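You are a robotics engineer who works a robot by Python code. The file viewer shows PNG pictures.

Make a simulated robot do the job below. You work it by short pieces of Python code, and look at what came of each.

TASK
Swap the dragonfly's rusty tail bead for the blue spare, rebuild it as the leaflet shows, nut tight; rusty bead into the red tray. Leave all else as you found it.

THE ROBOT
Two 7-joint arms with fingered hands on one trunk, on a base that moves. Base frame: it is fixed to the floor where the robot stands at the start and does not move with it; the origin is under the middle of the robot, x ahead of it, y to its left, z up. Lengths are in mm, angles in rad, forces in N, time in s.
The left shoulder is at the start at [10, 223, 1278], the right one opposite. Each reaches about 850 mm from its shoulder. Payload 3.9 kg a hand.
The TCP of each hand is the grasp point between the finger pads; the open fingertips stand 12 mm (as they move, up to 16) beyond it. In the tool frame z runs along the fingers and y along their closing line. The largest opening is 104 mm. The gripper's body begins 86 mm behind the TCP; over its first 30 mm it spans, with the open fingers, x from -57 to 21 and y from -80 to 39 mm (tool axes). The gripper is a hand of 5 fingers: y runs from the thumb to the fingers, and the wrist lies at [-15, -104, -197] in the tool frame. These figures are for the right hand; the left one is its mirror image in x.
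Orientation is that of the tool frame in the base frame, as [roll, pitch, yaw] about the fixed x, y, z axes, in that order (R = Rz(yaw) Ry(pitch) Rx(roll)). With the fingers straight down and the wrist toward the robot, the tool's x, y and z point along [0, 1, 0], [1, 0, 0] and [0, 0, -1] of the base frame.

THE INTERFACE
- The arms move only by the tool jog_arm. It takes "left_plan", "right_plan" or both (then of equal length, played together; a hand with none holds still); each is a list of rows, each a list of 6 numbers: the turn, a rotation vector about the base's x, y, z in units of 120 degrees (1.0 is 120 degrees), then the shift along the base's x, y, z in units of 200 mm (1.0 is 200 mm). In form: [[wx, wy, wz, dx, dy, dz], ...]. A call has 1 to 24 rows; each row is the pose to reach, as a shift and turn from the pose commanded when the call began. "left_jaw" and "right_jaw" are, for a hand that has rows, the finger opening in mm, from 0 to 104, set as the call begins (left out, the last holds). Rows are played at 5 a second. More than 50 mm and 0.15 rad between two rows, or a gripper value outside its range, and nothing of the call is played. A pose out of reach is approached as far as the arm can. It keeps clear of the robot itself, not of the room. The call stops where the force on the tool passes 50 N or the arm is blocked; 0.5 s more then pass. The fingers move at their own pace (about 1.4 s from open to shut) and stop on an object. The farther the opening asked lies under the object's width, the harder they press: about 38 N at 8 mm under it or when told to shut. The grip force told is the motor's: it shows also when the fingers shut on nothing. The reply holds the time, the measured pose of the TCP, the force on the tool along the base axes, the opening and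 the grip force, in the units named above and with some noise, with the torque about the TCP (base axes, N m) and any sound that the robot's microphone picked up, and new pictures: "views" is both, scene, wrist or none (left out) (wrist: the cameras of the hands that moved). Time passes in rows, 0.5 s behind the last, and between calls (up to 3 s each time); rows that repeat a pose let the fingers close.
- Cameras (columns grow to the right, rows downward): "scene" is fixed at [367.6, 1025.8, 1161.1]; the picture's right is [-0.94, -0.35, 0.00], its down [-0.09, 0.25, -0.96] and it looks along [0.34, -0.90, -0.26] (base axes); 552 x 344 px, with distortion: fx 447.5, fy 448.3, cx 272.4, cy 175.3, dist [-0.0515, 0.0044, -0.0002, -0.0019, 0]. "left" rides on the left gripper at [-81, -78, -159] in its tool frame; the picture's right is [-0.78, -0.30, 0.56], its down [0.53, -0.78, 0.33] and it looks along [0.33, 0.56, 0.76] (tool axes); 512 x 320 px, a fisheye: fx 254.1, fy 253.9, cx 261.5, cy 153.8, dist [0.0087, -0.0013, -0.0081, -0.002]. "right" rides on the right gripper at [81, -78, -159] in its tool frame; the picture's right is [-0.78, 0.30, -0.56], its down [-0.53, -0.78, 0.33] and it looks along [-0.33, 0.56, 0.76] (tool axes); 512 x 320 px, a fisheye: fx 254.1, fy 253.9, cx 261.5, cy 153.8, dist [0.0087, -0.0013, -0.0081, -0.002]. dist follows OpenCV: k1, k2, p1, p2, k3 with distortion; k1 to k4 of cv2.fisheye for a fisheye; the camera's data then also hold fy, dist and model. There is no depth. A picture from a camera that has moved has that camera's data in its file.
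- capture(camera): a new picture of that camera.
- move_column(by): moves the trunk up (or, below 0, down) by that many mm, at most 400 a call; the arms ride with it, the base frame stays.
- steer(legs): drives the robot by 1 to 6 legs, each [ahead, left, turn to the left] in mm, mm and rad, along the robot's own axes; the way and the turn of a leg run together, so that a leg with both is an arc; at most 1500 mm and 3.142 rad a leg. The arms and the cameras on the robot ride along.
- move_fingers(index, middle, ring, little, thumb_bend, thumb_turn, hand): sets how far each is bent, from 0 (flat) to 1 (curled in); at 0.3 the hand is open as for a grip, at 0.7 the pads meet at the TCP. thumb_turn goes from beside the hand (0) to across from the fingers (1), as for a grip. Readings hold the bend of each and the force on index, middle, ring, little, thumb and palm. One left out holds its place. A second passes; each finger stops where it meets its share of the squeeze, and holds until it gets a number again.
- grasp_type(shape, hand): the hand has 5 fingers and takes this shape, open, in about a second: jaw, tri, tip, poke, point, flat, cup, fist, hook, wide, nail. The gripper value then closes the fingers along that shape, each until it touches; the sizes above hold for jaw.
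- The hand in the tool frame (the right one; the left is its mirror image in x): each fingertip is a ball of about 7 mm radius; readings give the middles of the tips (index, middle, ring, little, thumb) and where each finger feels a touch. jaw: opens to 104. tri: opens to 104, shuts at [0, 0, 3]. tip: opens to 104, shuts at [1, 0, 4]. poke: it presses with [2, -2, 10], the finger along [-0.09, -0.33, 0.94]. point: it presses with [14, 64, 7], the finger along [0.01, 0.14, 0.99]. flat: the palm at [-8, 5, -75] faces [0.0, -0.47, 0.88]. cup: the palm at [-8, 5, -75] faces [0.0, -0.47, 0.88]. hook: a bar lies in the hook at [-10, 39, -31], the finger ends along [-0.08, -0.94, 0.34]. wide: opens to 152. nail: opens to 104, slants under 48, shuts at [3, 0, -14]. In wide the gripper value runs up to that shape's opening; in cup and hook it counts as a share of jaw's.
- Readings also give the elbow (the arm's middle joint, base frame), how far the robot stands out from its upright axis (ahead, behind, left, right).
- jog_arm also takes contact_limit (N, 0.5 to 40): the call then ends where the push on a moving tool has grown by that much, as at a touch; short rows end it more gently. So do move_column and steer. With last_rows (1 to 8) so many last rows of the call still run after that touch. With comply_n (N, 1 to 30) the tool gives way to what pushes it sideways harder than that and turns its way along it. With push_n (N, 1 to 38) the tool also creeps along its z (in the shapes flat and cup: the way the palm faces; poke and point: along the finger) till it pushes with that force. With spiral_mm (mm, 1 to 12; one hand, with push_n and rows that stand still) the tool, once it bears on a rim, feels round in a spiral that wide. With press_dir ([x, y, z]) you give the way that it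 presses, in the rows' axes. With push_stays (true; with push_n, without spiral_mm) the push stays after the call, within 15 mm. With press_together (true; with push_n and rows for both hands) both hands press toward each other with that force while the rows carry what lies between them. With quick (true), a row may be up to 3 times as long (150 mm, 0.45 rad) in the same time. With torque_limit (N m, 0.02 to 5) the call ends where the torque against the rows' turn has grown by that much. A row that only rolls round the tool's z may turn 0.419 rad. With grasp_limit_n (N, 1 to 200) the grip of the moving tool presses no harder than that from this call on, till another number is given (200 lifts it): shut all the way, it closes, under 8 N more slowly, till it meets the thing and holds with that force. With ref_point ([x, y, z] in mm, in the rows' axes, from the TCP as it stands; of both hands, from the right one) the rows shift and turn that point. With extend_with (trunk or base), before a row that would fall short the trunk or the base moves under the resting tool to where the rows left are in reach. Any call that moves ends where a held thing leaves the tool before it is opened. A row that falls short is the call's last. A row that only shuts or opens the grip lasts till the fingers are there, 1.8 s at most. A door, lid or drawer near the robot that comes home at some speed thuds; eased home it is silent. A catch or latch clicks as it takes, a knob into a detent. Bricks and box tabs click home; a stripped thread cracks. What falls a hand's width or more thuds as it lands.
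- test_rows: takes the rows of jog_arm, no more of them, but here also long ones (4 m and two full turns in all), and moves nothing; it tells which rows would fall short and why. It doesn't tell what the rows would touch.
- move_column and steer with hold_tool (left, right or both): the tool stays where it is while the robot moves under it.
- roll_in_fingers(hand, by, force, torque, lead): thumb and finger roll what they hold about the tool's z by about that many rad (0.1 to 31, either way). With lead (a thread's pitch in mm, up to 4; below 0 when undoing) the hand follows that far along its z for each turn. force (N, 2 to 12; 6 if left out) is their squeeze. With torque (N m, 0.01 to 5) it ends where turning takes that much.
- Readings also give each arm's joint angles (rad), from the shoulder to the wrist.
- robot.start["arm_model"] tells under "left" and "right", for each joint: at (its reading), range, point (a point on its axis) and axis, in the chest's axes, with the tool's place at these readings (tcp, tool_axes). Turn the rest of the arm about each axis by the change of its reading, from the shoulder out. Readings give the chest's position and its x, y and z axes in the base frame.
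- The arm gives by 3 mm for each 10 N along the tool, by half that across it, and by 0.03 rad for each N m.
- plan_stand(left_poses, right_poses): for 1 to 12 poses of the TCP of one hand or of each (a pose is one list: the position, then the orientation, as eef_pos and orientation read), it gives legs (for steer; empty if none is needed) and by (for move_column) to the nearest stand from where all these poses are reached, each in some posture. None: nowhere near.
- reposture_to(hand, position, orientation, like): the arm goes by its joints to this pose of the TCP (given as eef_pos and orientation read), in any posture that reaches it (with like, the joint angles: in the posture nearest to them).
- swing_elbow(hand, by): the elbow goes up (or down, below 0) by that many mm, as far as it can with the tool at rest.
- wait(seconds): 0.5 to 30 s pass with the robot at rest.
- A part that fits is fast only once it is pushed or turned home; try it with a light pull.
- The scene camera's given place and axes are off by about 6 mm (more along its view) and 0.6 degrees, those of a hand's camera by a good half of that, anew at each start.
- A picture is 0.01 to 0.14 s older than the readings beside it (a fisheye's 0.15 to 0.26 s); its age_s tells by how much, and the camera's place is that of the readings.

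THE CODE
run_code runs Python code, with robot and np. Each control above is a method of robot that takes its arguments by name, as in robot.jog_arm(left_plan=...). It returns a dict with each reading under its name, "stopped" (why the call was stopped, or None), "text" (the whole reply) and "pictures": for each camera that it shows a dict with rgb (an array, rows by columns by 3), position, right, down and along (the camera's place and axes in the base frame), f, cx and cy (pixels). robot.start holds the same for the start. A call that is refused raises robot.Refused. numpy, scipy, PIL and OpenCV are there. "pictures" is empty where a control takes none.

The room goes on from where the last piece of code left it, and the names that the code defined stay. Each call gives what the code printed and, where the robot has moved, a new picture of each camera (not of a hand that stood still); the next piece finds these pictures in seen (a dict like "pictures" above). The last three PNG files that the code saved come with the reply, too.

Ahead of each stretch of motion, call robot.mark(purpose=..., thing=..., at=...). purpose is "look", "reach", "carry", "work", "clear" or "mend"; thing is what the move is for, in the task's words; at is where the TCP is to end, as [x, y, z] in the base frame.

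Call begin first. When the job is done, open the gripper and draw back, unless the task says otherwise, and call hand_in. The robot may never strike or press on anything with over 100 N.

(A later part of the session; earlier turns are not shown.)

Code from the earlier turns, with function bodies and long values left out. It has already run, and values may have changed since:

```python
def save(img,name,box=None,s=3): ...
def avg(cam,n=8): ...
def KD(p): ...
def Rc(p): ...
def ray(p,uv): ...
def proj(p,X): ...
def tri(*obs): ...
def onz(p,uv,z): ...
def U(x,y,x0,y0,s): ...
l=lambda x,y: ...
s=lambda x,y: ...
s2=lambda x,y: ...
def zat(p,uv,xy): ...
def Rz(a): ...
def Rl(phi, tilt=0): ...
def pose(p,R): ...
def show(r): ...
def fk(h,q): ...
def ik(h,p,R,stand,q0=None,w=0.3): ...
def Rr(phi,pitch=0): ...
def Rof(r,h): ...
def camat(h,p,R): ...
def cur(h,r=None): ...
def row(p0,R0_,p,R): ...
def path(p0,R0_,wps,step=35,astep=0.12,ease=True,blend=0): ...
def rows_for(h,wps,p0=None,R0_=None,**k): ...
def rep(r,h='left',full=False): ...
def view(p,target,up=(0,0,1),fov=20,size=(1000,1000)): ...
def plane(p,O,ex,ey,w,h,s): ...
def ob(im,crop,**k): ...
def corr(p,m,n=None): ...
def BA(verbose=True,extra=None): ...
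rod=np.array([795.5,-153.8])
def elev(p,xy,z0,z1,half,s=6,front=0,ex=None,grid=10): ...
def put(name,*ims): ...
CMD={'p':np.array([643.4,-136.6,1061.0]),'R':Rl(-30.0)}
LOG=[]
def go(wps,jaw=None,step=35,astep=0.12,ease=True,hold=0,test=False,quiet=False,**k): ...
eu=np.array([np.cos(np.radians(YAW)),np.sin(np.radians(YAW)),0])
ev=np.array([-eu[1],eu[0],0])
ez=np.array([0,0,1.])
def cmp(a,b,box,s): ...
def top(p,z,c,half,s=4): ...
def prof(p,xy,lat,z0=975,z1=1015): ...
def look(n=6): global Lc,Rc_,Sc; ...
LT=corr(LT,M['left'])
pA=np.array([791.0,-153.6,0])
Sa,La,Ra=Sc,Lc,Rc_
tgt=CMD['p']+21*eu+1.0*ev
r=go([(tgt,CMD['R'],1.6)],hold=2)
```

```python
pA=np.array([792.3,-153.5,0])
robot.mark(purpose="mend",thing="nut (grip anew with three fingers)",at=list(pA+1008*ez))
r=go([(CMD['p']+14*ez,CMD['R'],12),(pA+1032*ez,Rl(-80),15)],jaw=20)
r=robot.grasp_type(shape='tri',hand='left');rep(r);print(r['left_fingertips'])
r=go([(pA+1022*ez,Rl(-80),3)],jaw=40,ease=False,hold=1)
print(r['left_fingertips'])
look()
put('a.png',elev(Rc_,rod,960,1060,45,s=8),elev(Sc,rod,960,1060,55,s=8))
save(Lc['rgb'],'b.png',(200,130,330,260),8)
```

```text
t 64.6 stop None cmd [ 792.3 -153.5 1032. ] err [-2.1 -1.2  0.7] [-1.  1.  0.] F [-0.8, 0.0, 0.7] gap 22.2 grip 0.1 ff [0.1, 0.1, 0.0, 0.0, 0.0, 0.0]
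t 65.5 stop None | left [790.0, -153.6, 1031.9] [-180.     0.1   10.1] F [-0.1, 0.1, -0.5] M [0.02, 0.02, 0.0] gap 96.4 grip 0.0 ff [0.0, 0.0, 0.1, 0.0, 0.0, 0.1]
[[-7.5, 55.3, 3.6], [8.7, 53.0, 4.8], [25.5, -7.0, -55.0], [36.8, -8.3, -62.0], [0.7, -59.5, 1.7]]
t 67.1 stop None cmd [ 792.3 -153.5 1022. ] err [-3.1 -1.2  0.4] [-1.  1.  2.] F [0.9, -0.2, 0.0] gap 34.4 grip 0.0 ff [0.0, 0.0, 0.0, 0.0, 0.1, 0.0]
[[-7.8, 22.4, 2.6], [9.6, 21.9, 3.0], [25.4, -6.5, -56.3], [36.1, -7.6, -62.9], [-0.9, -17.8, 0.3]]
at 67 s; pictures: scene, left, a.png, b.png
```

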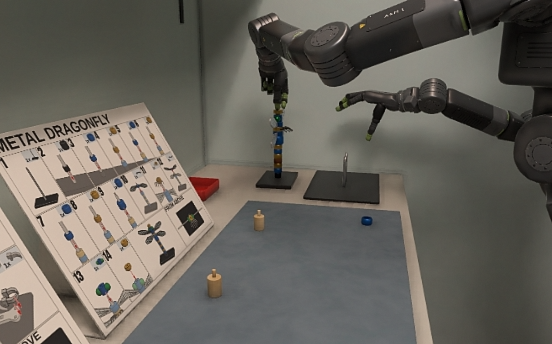

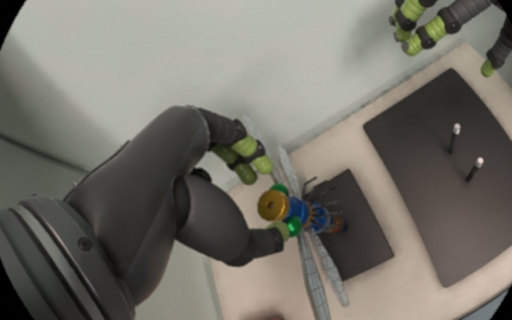

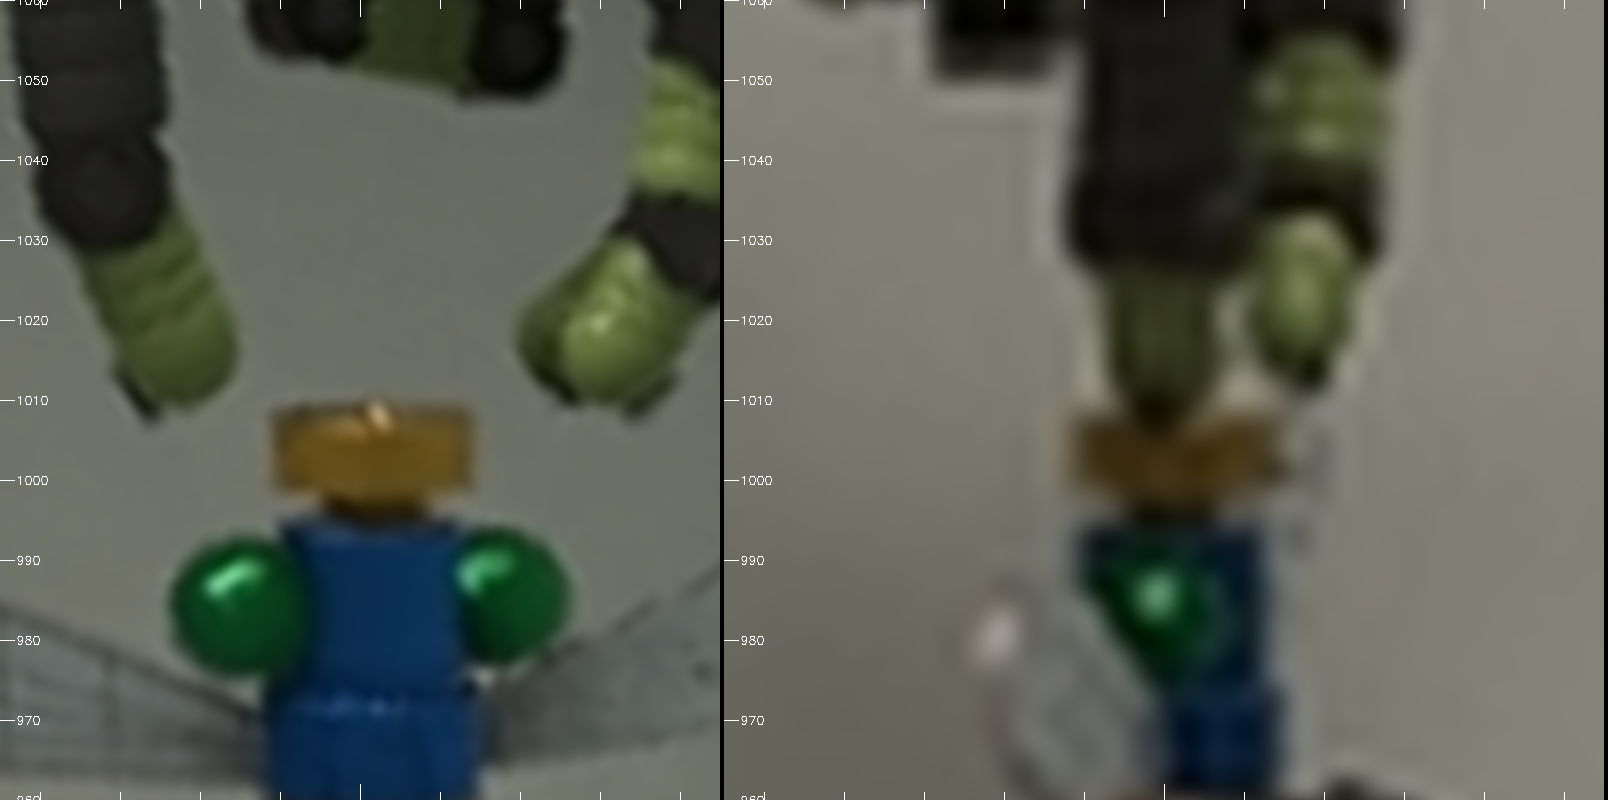

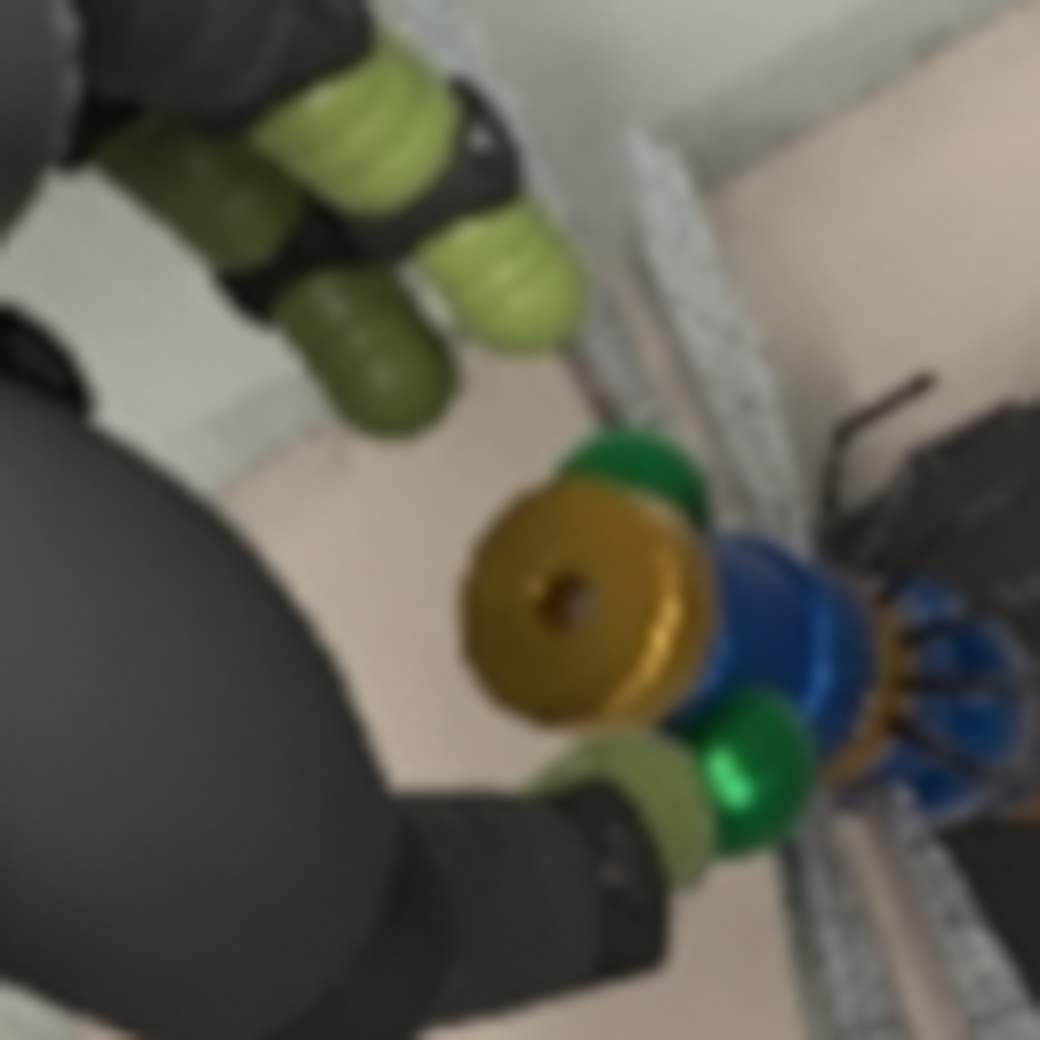

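```python
def resync(n=3):
    e=np.mean([l[2] for l in LOG[-n:]],0);CMD['p']=CMD['p']+e;print('resync',e);return e
CMD['p']=CMD['p']+np.array([-2.5,-0.8,0.4])
t=onz(LT,U(564,602,200,130,8),12.5);print(t,CMD['p']+CMD['R']@t)
print('grip before',onz(LT,U(512,561,200,130,8),-2.5))
```

```text
[ 1.6  0.5 12.5] [ 791.4 -154.5 1009.9]
grip before [-2.2 -0.1 -2.5]
at 67 s; pictures: none, as the robot has not moved
```

```python
LT['position']=LT['position']+np.array([1.45,-0.5,0])
nutc=np.array([792.7,-153.6,0])
def tcp_for(c,z,R,off=(0.7,0,0)): return np.array([c[0],c[1],z])-R@np.array(off,float)
robot.mark(purpose="reach",thing="nut",at=list(tcp_for(nutc,1007.8,Rl(-80))))
r=go([(tcp_for(nutc,1007.8,Rl(-80)),Rl(-80),8)])
robot.mark(purpose="work",thing="nut (unscrew)",at=list(CMD['p']))
r=go([(CMD['p'],CMD['R'])],jaw=0,grasp_limit_n=20,hold=2)
print(r['left_fingertips'],r.get('left_touch'),r['left_moment'])
look()
put('a.png',elev(Rc_,rod,960,1060,45,s=8),elev(Sc,rod,960,1060,55,s=8))
save(Lc['rgb'],'b.png',(200,130,330,260),8)
Sa,La,Ra=Sc,Lc,Rc_
```

```text
t 68.2 stop None cmd [ 792.  -153.7 1007.8] err [-1.1  0.1 -0.6] [-1.  1.  2.] F [-1.2, 0.5, -0.8] gap 38.7 grip 0.0 ff [0.0, 0.0, 0.0, 0.0, 0.0, 0.0]
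t 70.0 stop None cmd [ 792.  -153.7 1007.8] err [-1.4 -0.1 -0.7] [-1.  1.  2.] F [-0.8, -1.6, -1.4] gap 16.2 grip 18.8 ff [8.5, 6.9, 0.1, 0.0, 15.0, 0.0]
[[-10.0, 11.4, 4.3], [8.8, 14.2, 3.0], [24.7, -7.4, -60.4], [35.6, -7.8, -66.0], [-0.2, -17.3, 2.3]] [[-8.4, 8.5, 4.1], [6.3, 9.6, 3.9], None, None, [0.9, -13.9, 3.0]] [-0.05, 0.0, 0.08]
at 70 s; pictures: scene, left, a.png, b.png
```

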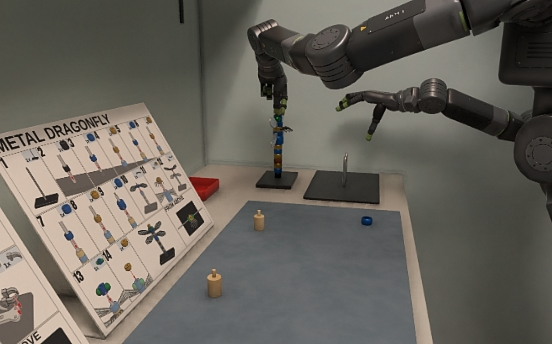

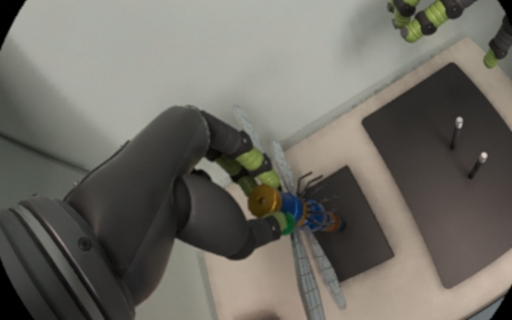

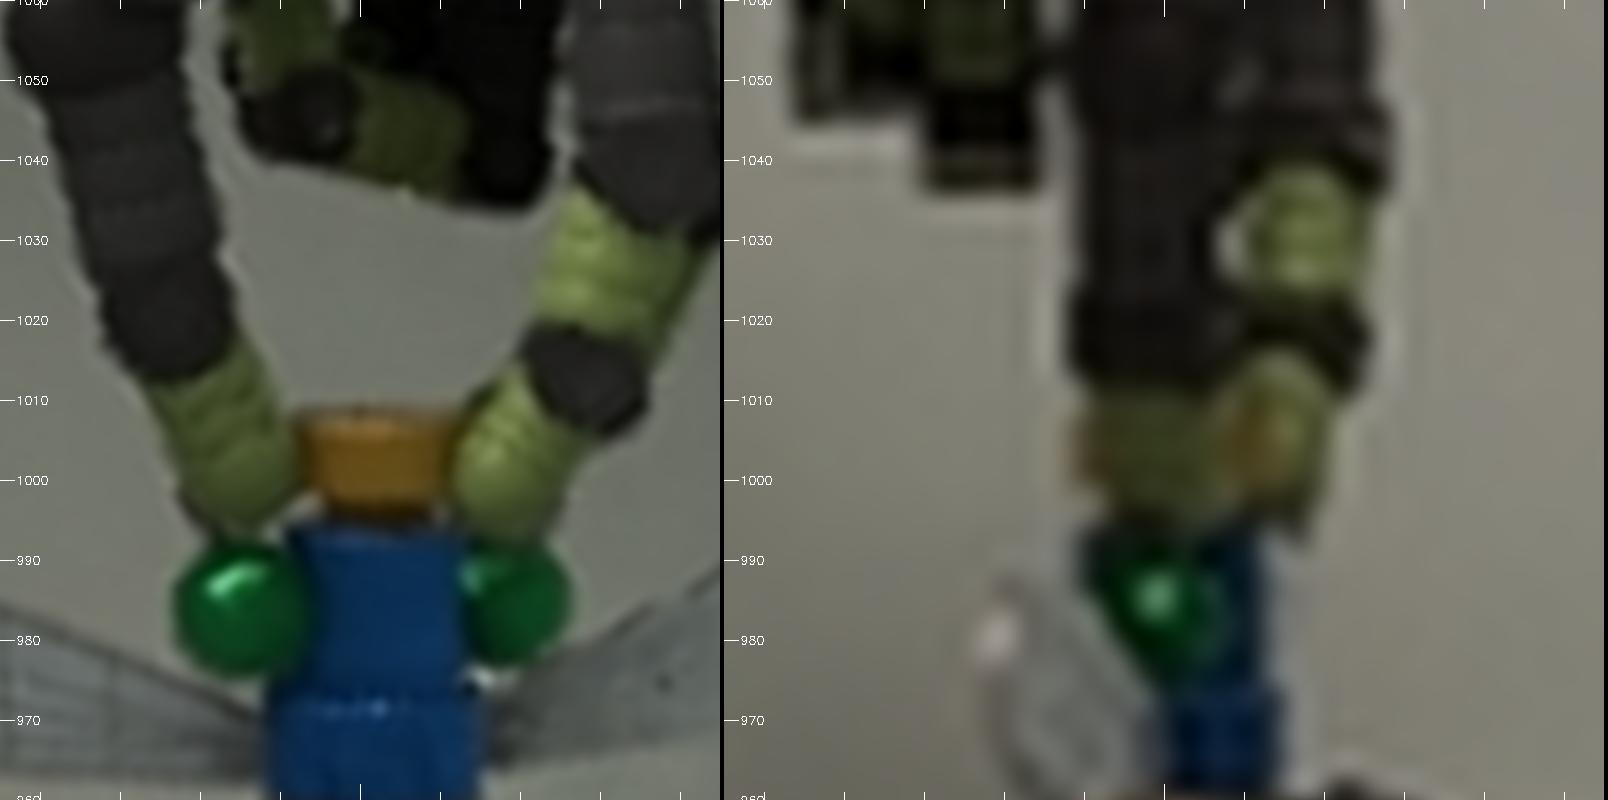

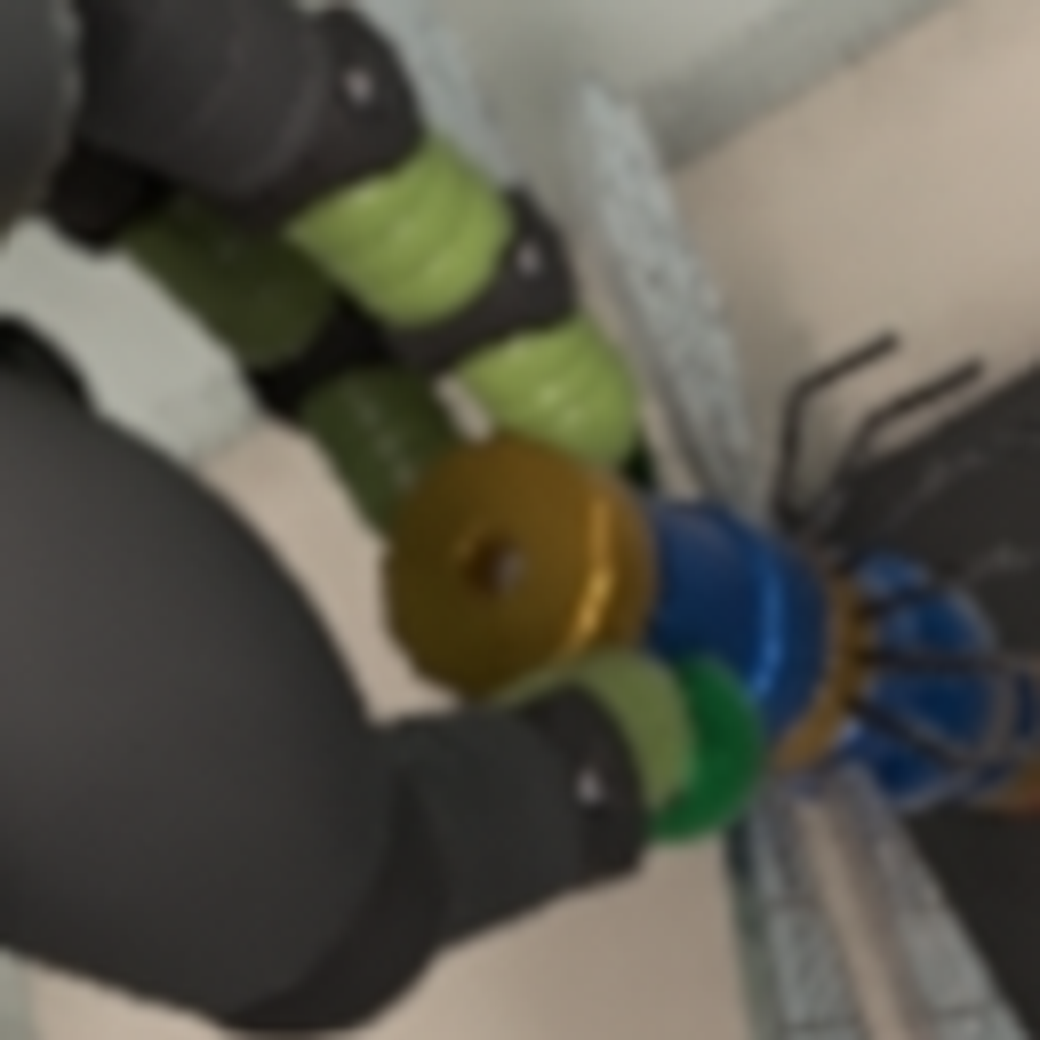

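```python
nutc=CMD['p']+CMD['R']@np.array([-0.1,-1.0,0]);print(nutc)
OFF=(-0.1,-1.0,0)
def st(r): print('   M',r['left_moment'],'tips',[r['left_fingertips'][i] for i in (0,1,4)],'touch',r.get('left_touch'))
r=go([(tcp_for(nutc,1008.5,Rl(-65),OFF),Rl(-65))],astep=0.05,torque_limit=0.6,hold=3);st(r)
look()
put('a.png',*cmp(Sa['rgb'],Sc['rgb'],(250,100,305,195),10))
save(Lc['rgb'],'b.png',(200,130,330,260),8)
```

```text
[ 791.7 -152.8 1007.8]
t 72.3 stop None cmd [ 792.3 -153.6 1008.5] err [-1.1 -0.1 -1.1] [ 2.  2. -7.] F [-3.3, -1.0, 0.2] gap 14.0 grip 20.1 ff [9.8, 10.5, 0.1, 0.0, 16.8, 0.0]
   M [0.0, 0.01, -0.11] tips [[-9.5, 10.6, 4.2], [9.0, 15.3, 3.9], [1.8, -17.6, 2.2]] touch [[-5.8, 7.2, 5.1], [8.1, 11.6, 4.6], None, None, [1.4, -13.0, 3.5]]
at 72 s; pictures: scene, left, a.png, b.png
```

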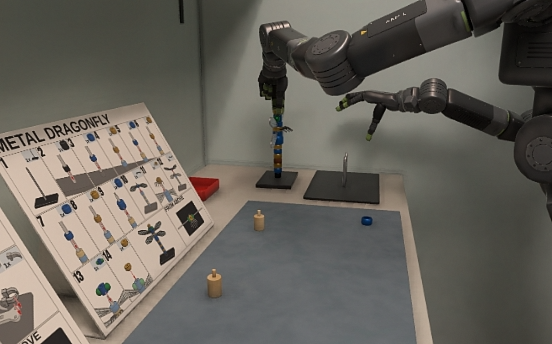

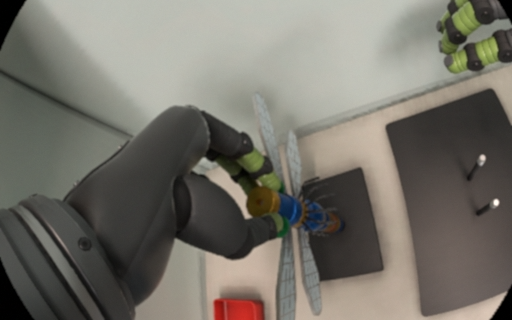

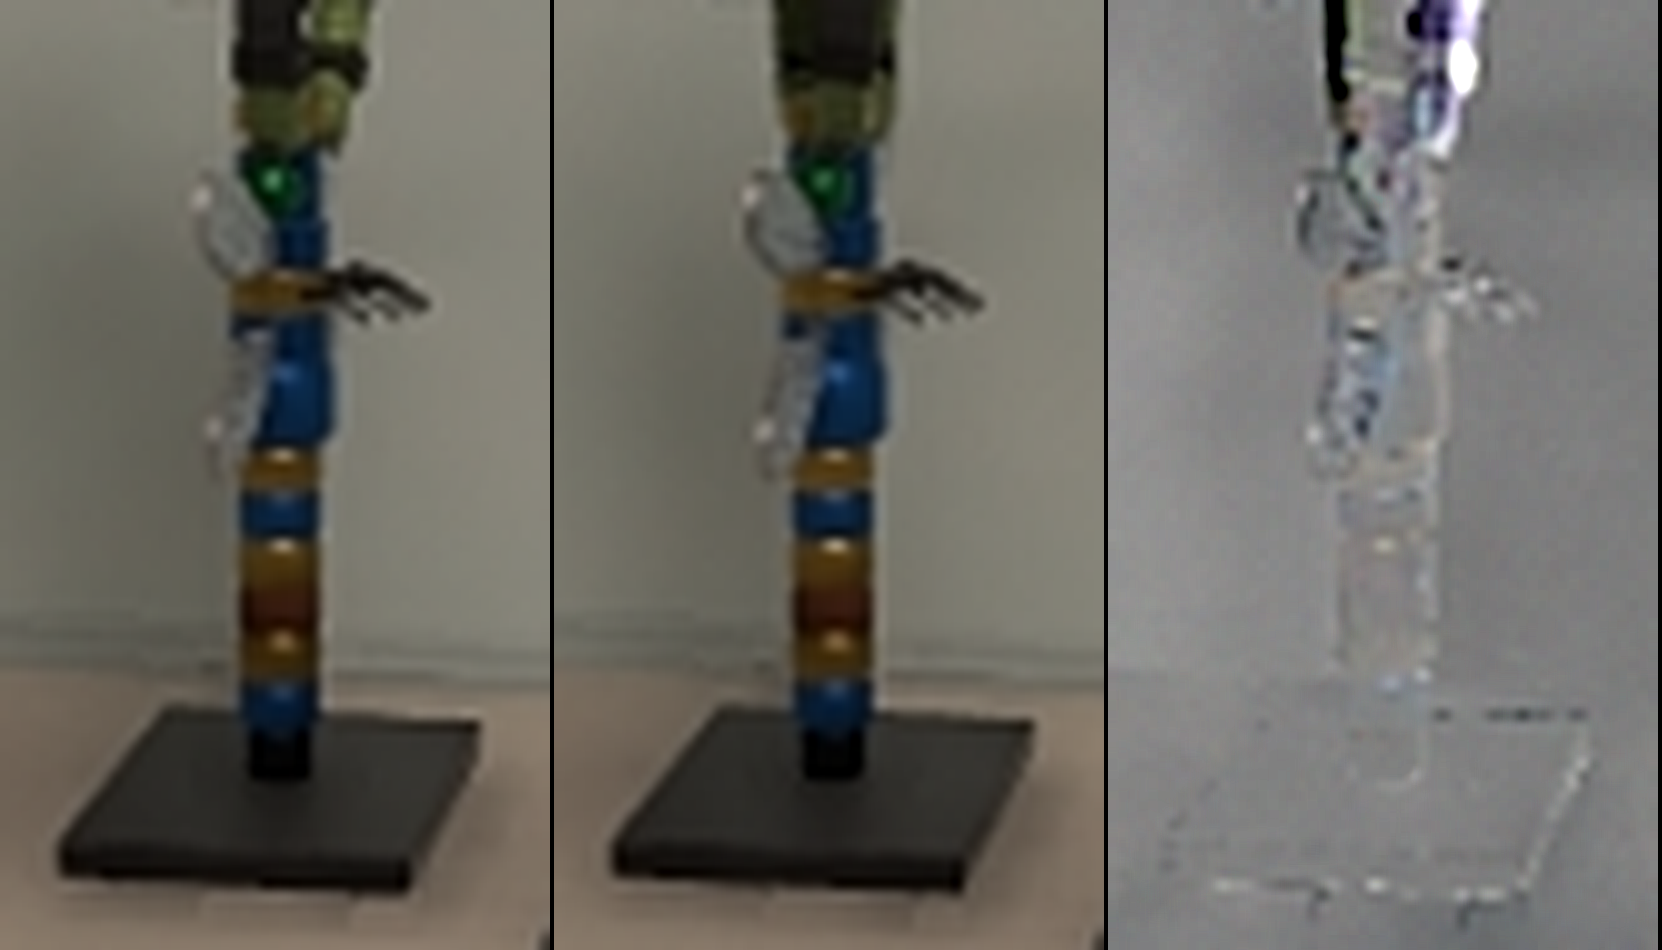

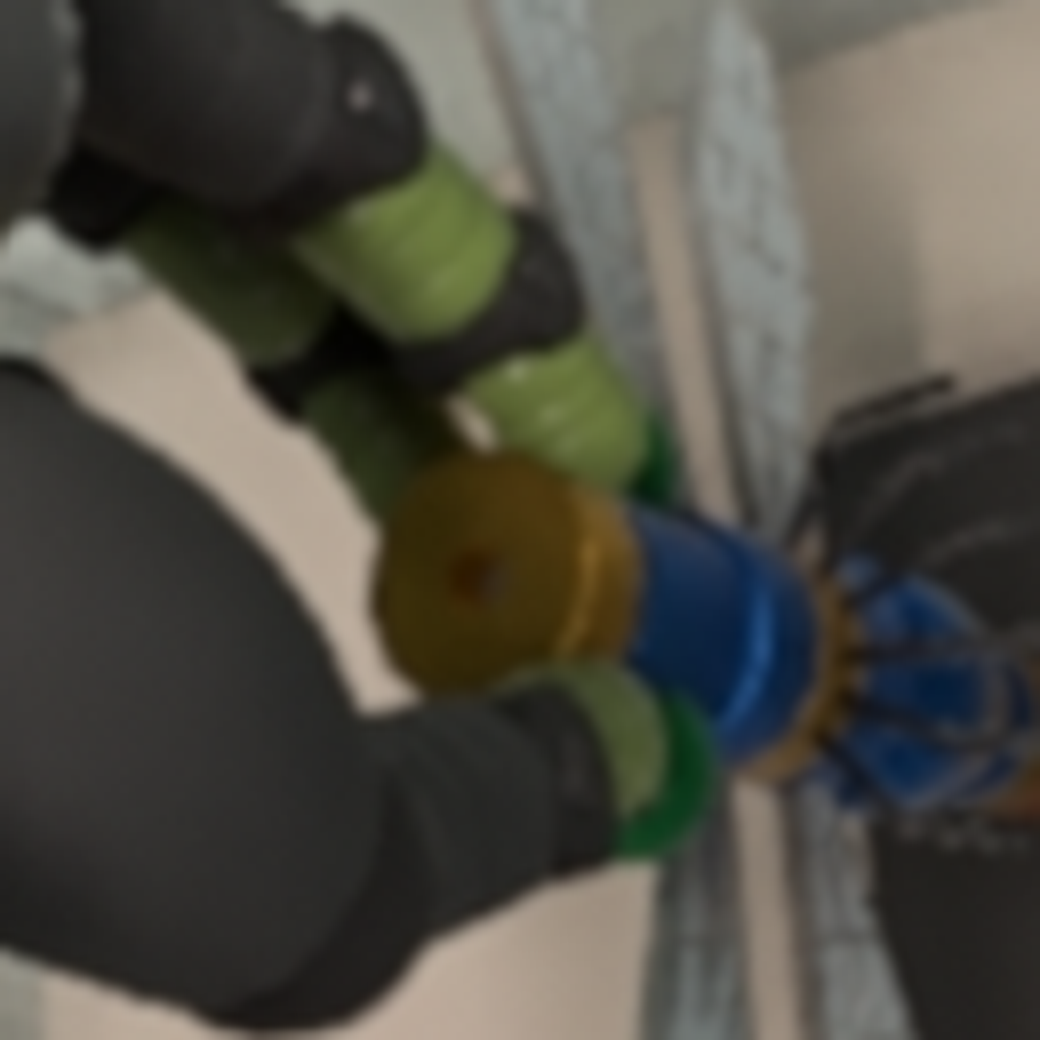

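```python
nutc=nutc+np.array([-0.9,-0.2,0])
r=go([(tcp_for(nutc,1008.7,Rl(-45),OFF),Rl(-45))],astep=0.05,torque_limit=0.6,hold=3);st(r)
look()
put('a.png',*cmp(Sa['rgb'],Sc['rgb'],(250,100,305,195),10))
save(Lc['rgb'],'b.png',(200,130,330,260),8)
```

```text
t 75.0 stop None cmd [ 791.6 -153.6 1008.7] err [-0.1 -1.5  0.5] [-7. -5. -4.] F [2.5, -6.1, 1.2] gap 5.1 grip 19.2 ff [0.0, 7.7, 0.1, 0.0, 0.0, 0.0]
   M [-0.01, 0.0, -0.04] tips [[-6.2, 3.4, 3.7], [9.0, 7.5, 3.0], [-7.2, -0.8, -1.4]] touch [None, [8.1, 3.1, 2.7], None, None, None]
at 75 s; pictures: scene, left, a.png, b.png
```

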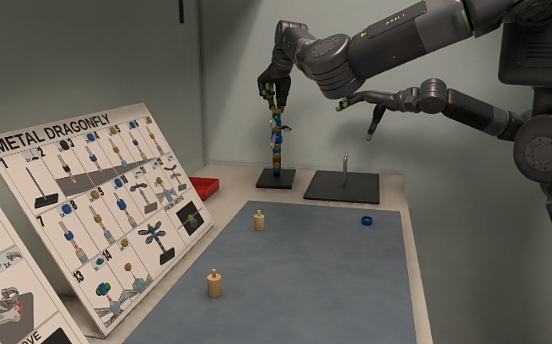

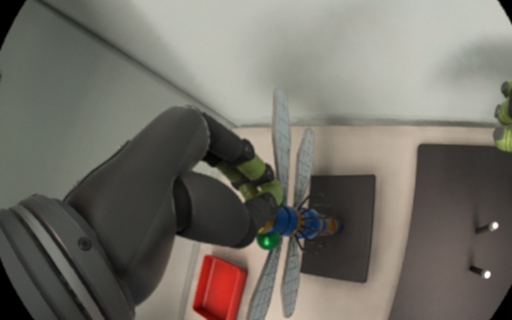

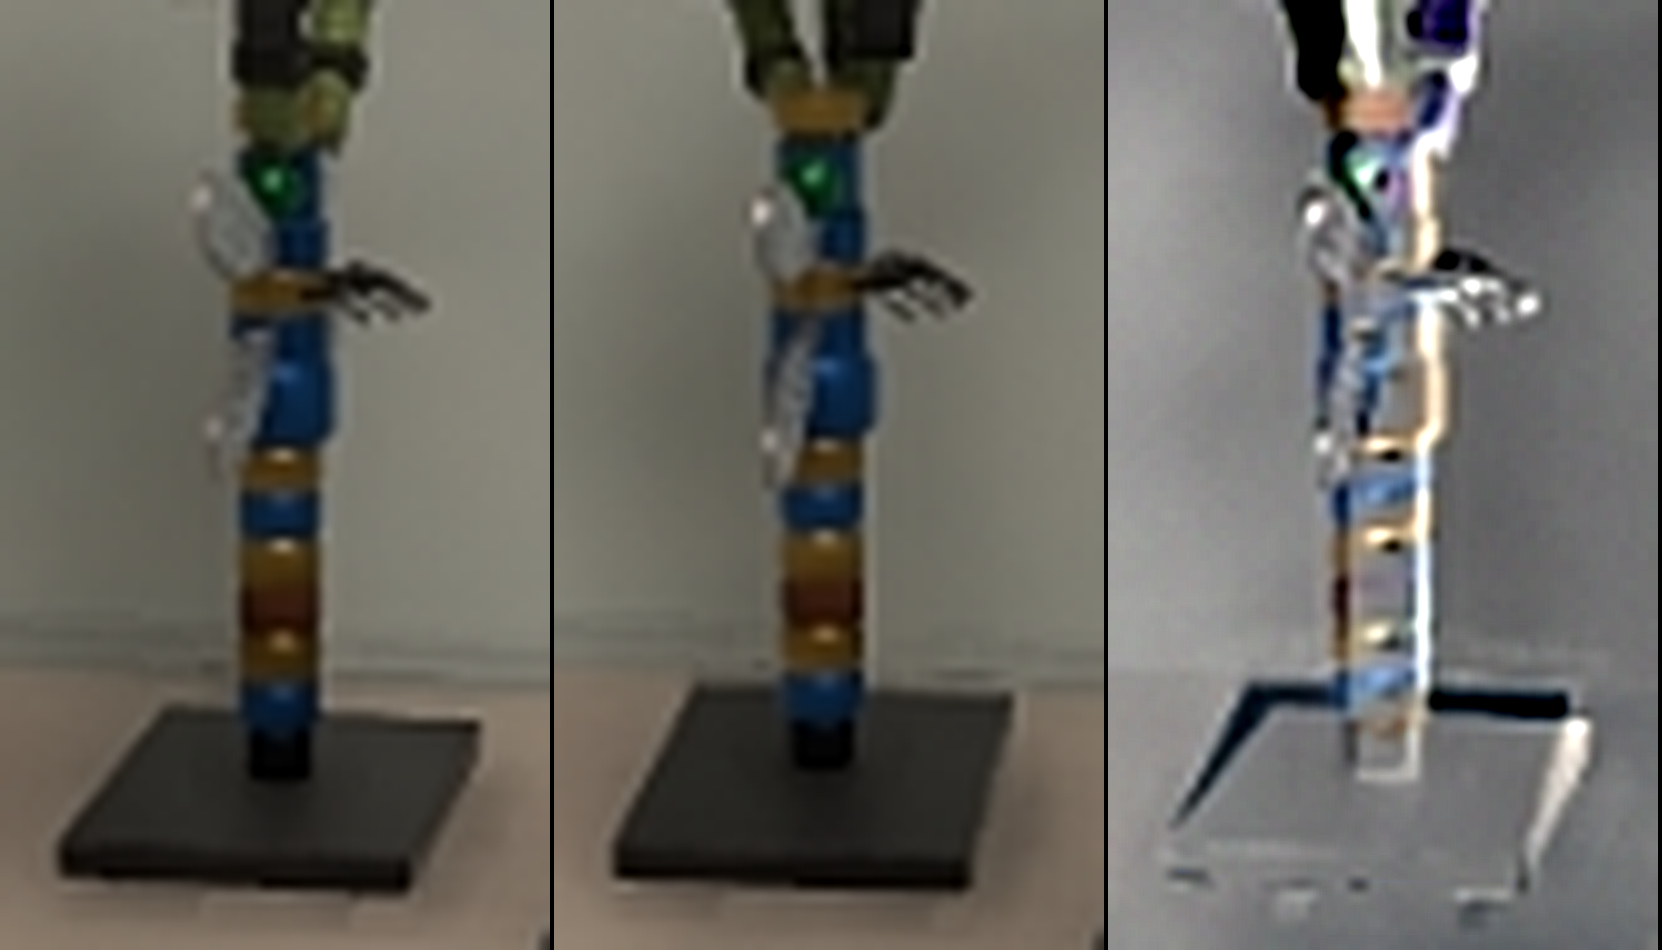

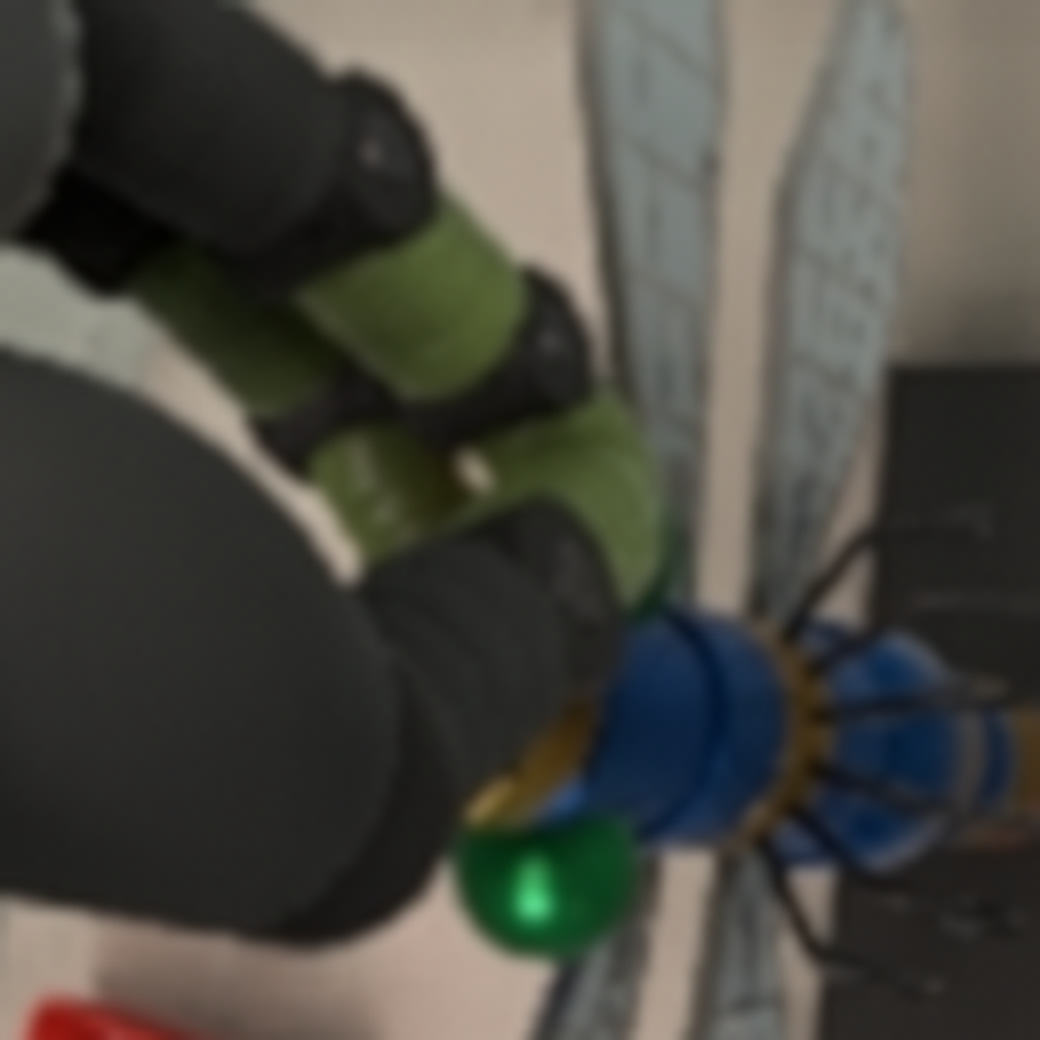

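```python
d=np.array([np.cos(np.radians(-78)),np.sin(np.radians(-78)),0])
tgt=CMD['p']+16*d+1.5*ez
robot.mark(purpose="mend",thing="dragonfly's stand (let it settle upright)",at=list(tgt))
r=go([(tgt,CMD['R'],1.3)],hold=2);st(r)
look()
put('a.png',*cmp(Sa['rgb'],Sc['rgb'],(250,100,305,195),10))
put('b.png',elev(Rc_,rod,960,1060,45,s=8),elev(Sc,rod,960,1060,55,s=8))
put('c.png',top(La,811,rod,100),top(Lc,811,rod,100))
```

```text
t 77.2 stop stopped in row 9 (left hand): the held thing left the tool; the commanded pose is now the measured one cmd [ 794.7 -165.2 1009.4] err [0. 0. 0.] [-7. -3. -9.] F [1.3, -5.4, -0.8] gap 0.2 grip 19.7 ff [0.1, 10.4, 0.0, 0.1, 0.1, 0.0]
    ['stopped in row 9 (left hand): the held thing left the tool; the commanded pose is now the measured one']
   M [-0.01, -0.02, -0.11] tips [[-8.2, -2.1, 3.5], [12.8, 2.3, 0.9], [1.8, 5.7, -2.1]] touch [None, [10.7, -1.0, 2.4], None, None, None]
at 77 s; pictures: scene, left, a.png, b.png, c.png
```

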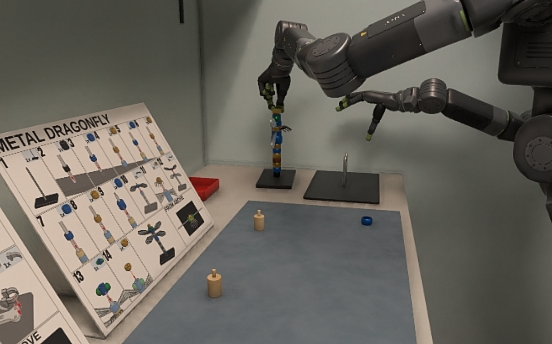

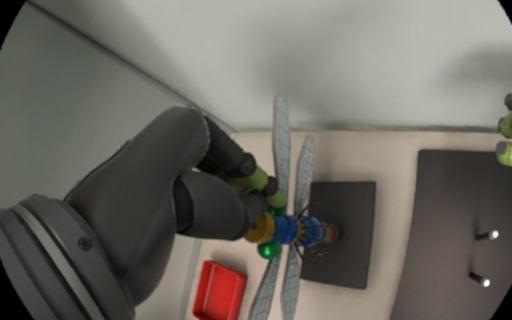

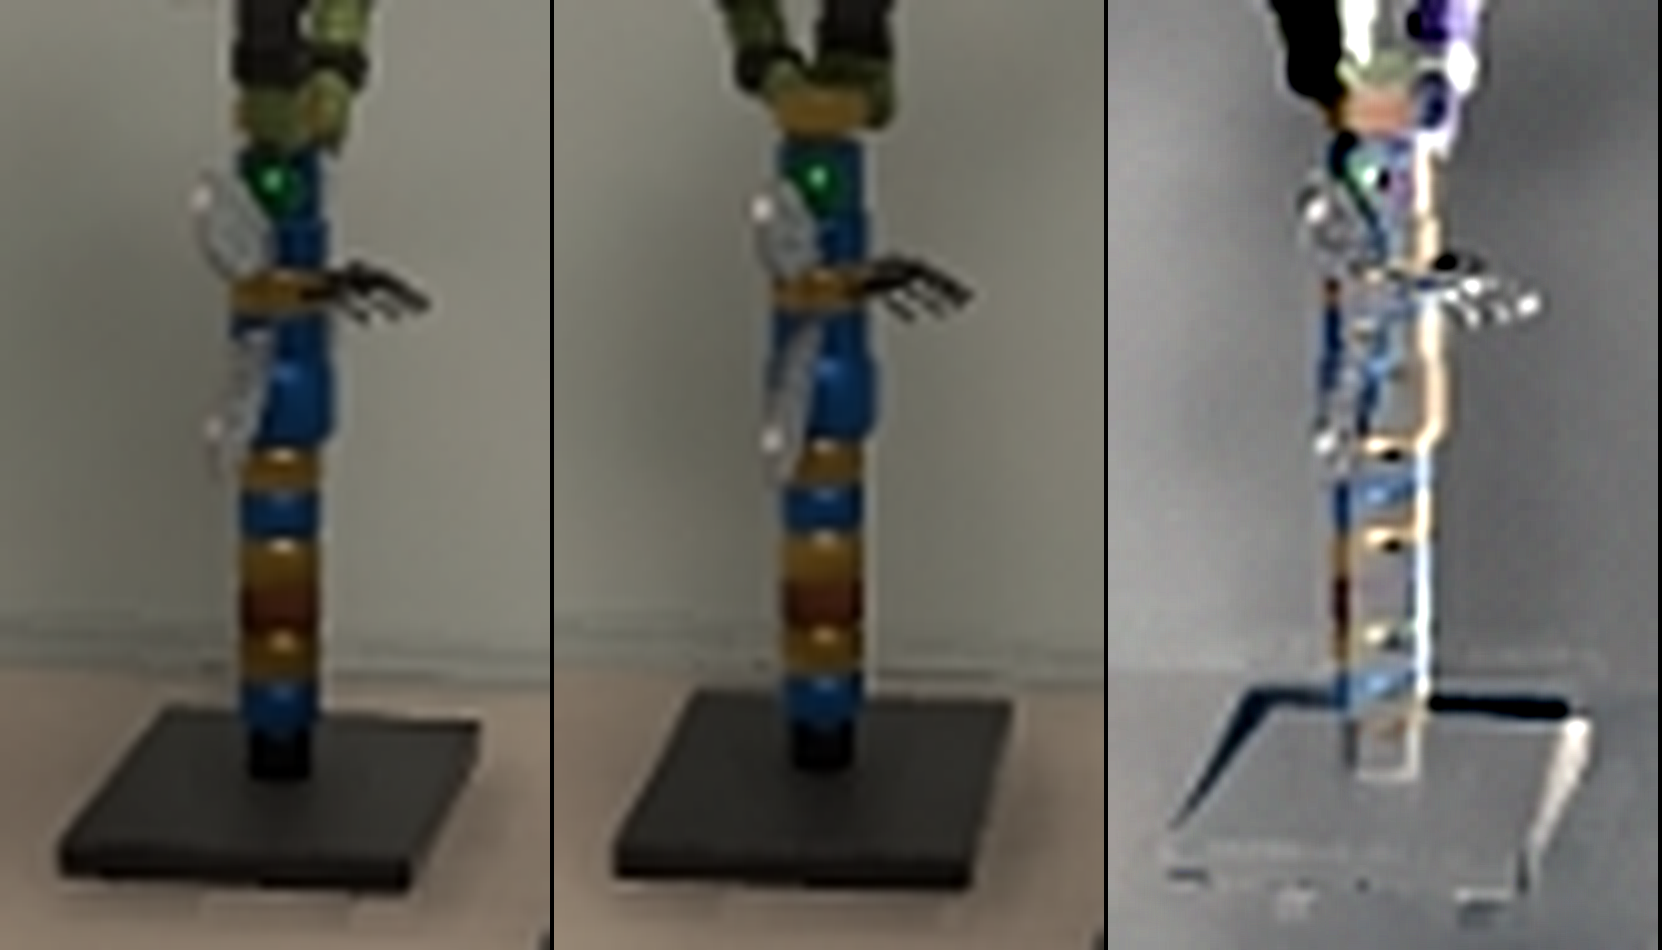

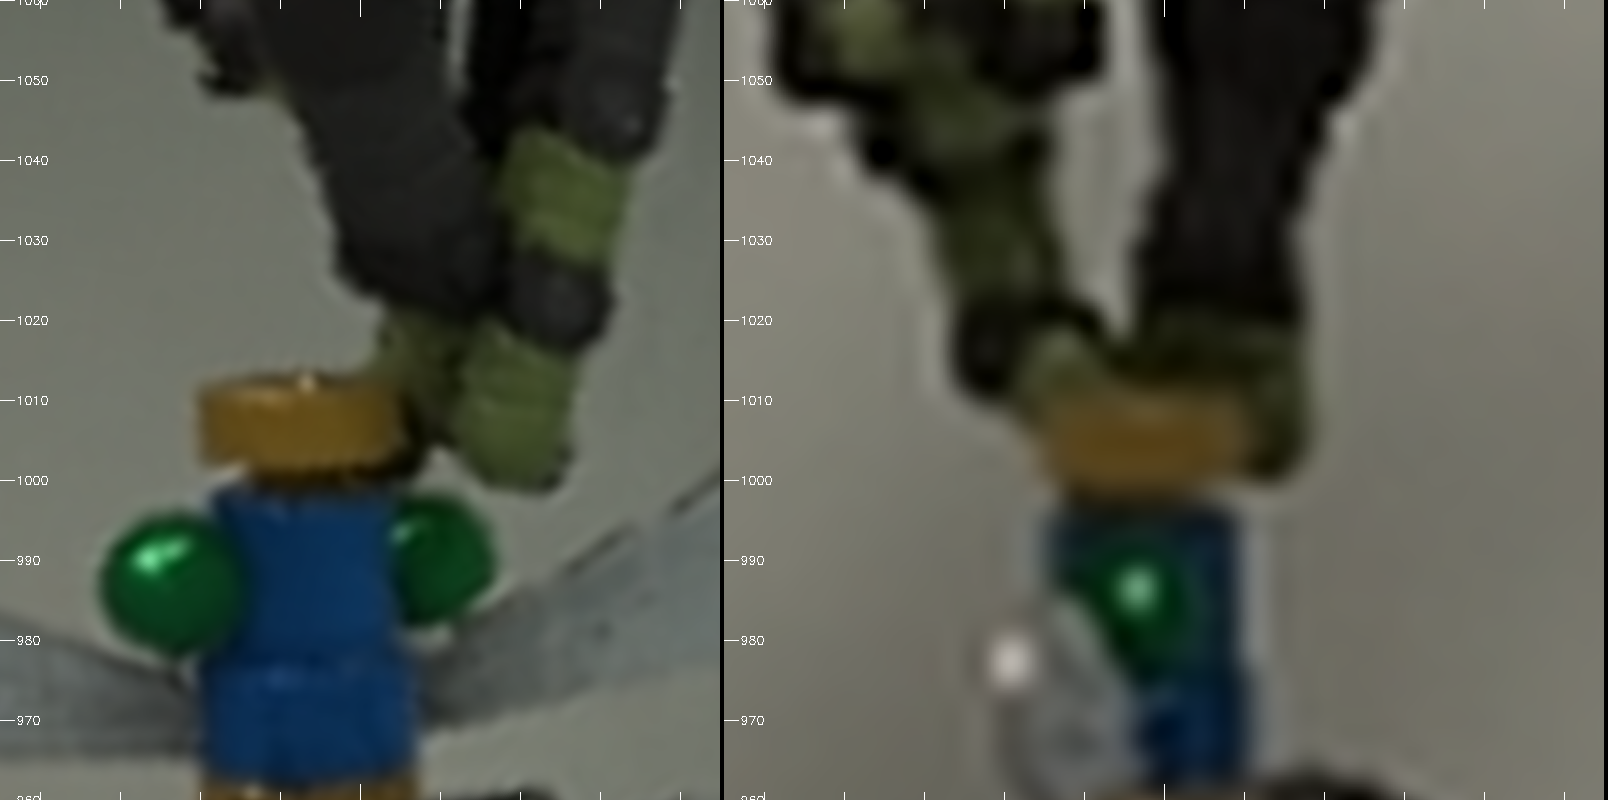

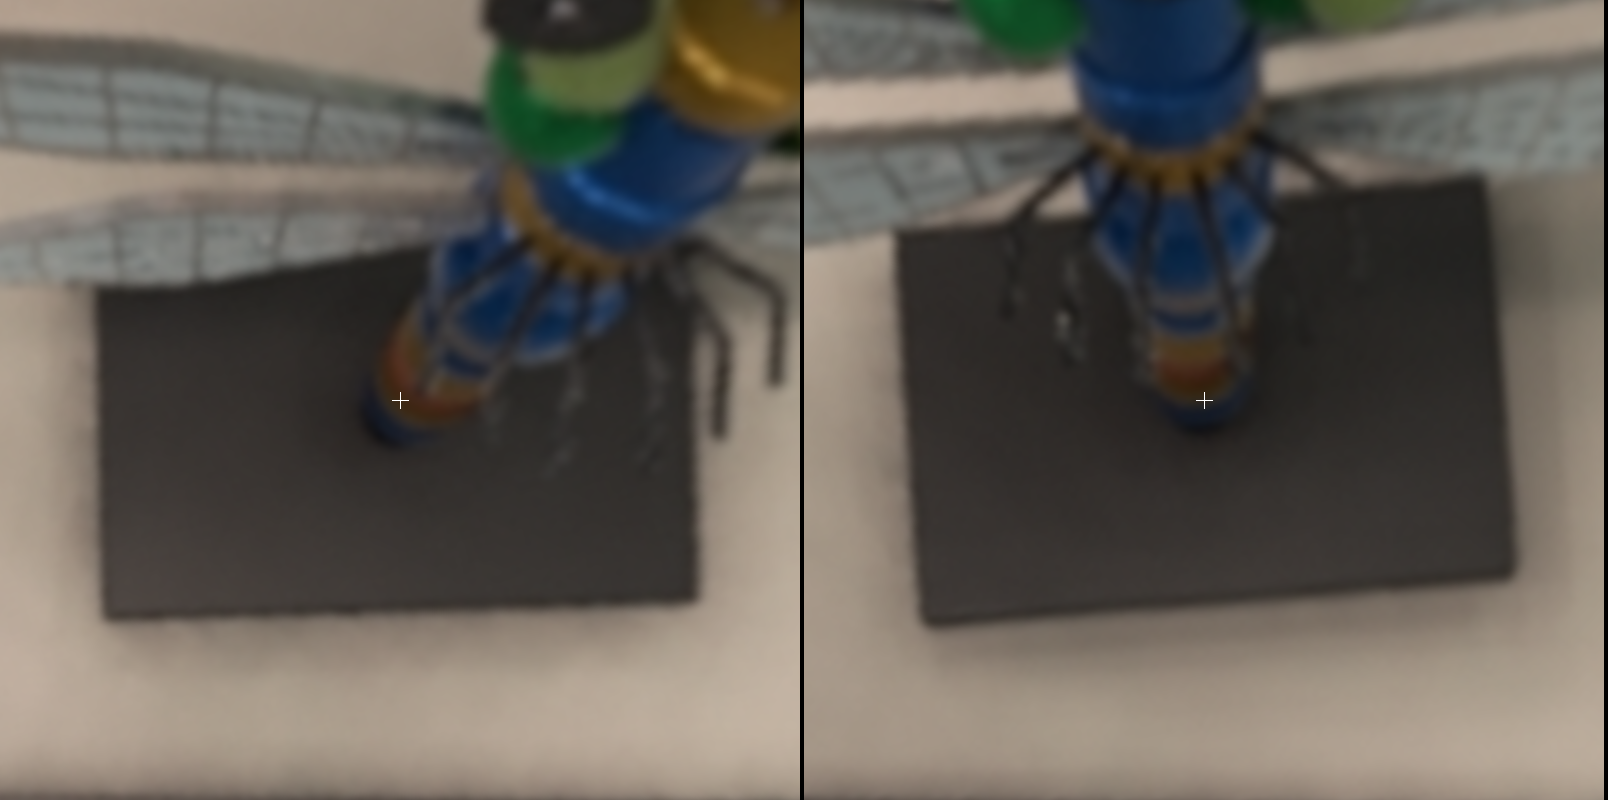

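```python
d=np.array([np.cos(np.radians(-72)),np.sin(np.radians(-72)),0])
tgt=CMD['p']+18*d+1.5*ez
robot.mark(purpose="mend",thing="dragonfly's stand (let it settle upright)",at=list(tgt))
r=go([(tgt,CMD['R'],1.4)],hold=2);st(r)
look()
put('a.png',*cmp(Sa['rgb'],Sc['rgb'],(250,100,305,195),10))
put('b.png',elev(Rc_,rod,960,1060,45,s=8),elev(Sc,rod,960,1060,55,s=8))
put('c.png',top(La,811,rod,100),top(Lc,811,rod,100))
```

```text
t 80.7 stop None cmd [ 800.3 -182.3 1010.9] err [ 0.8  2.5 -0.7] [-0. -0. -4.] F [-0.8, -0.6, -0.3] gap 0.2 grip 19.3 ff [0.0, 0.1, 0.0, 0.1, 0.0, 0.0]
   M [0.0, 0.02, 0.0] tips [[-8.5, -1.0, 2.3], [8.9, -1.4, 1.9], [-2.2, 6.6, -2.3]] touch None
at 81 s; pictures: scene, left, a.png, b.png, c.png
```

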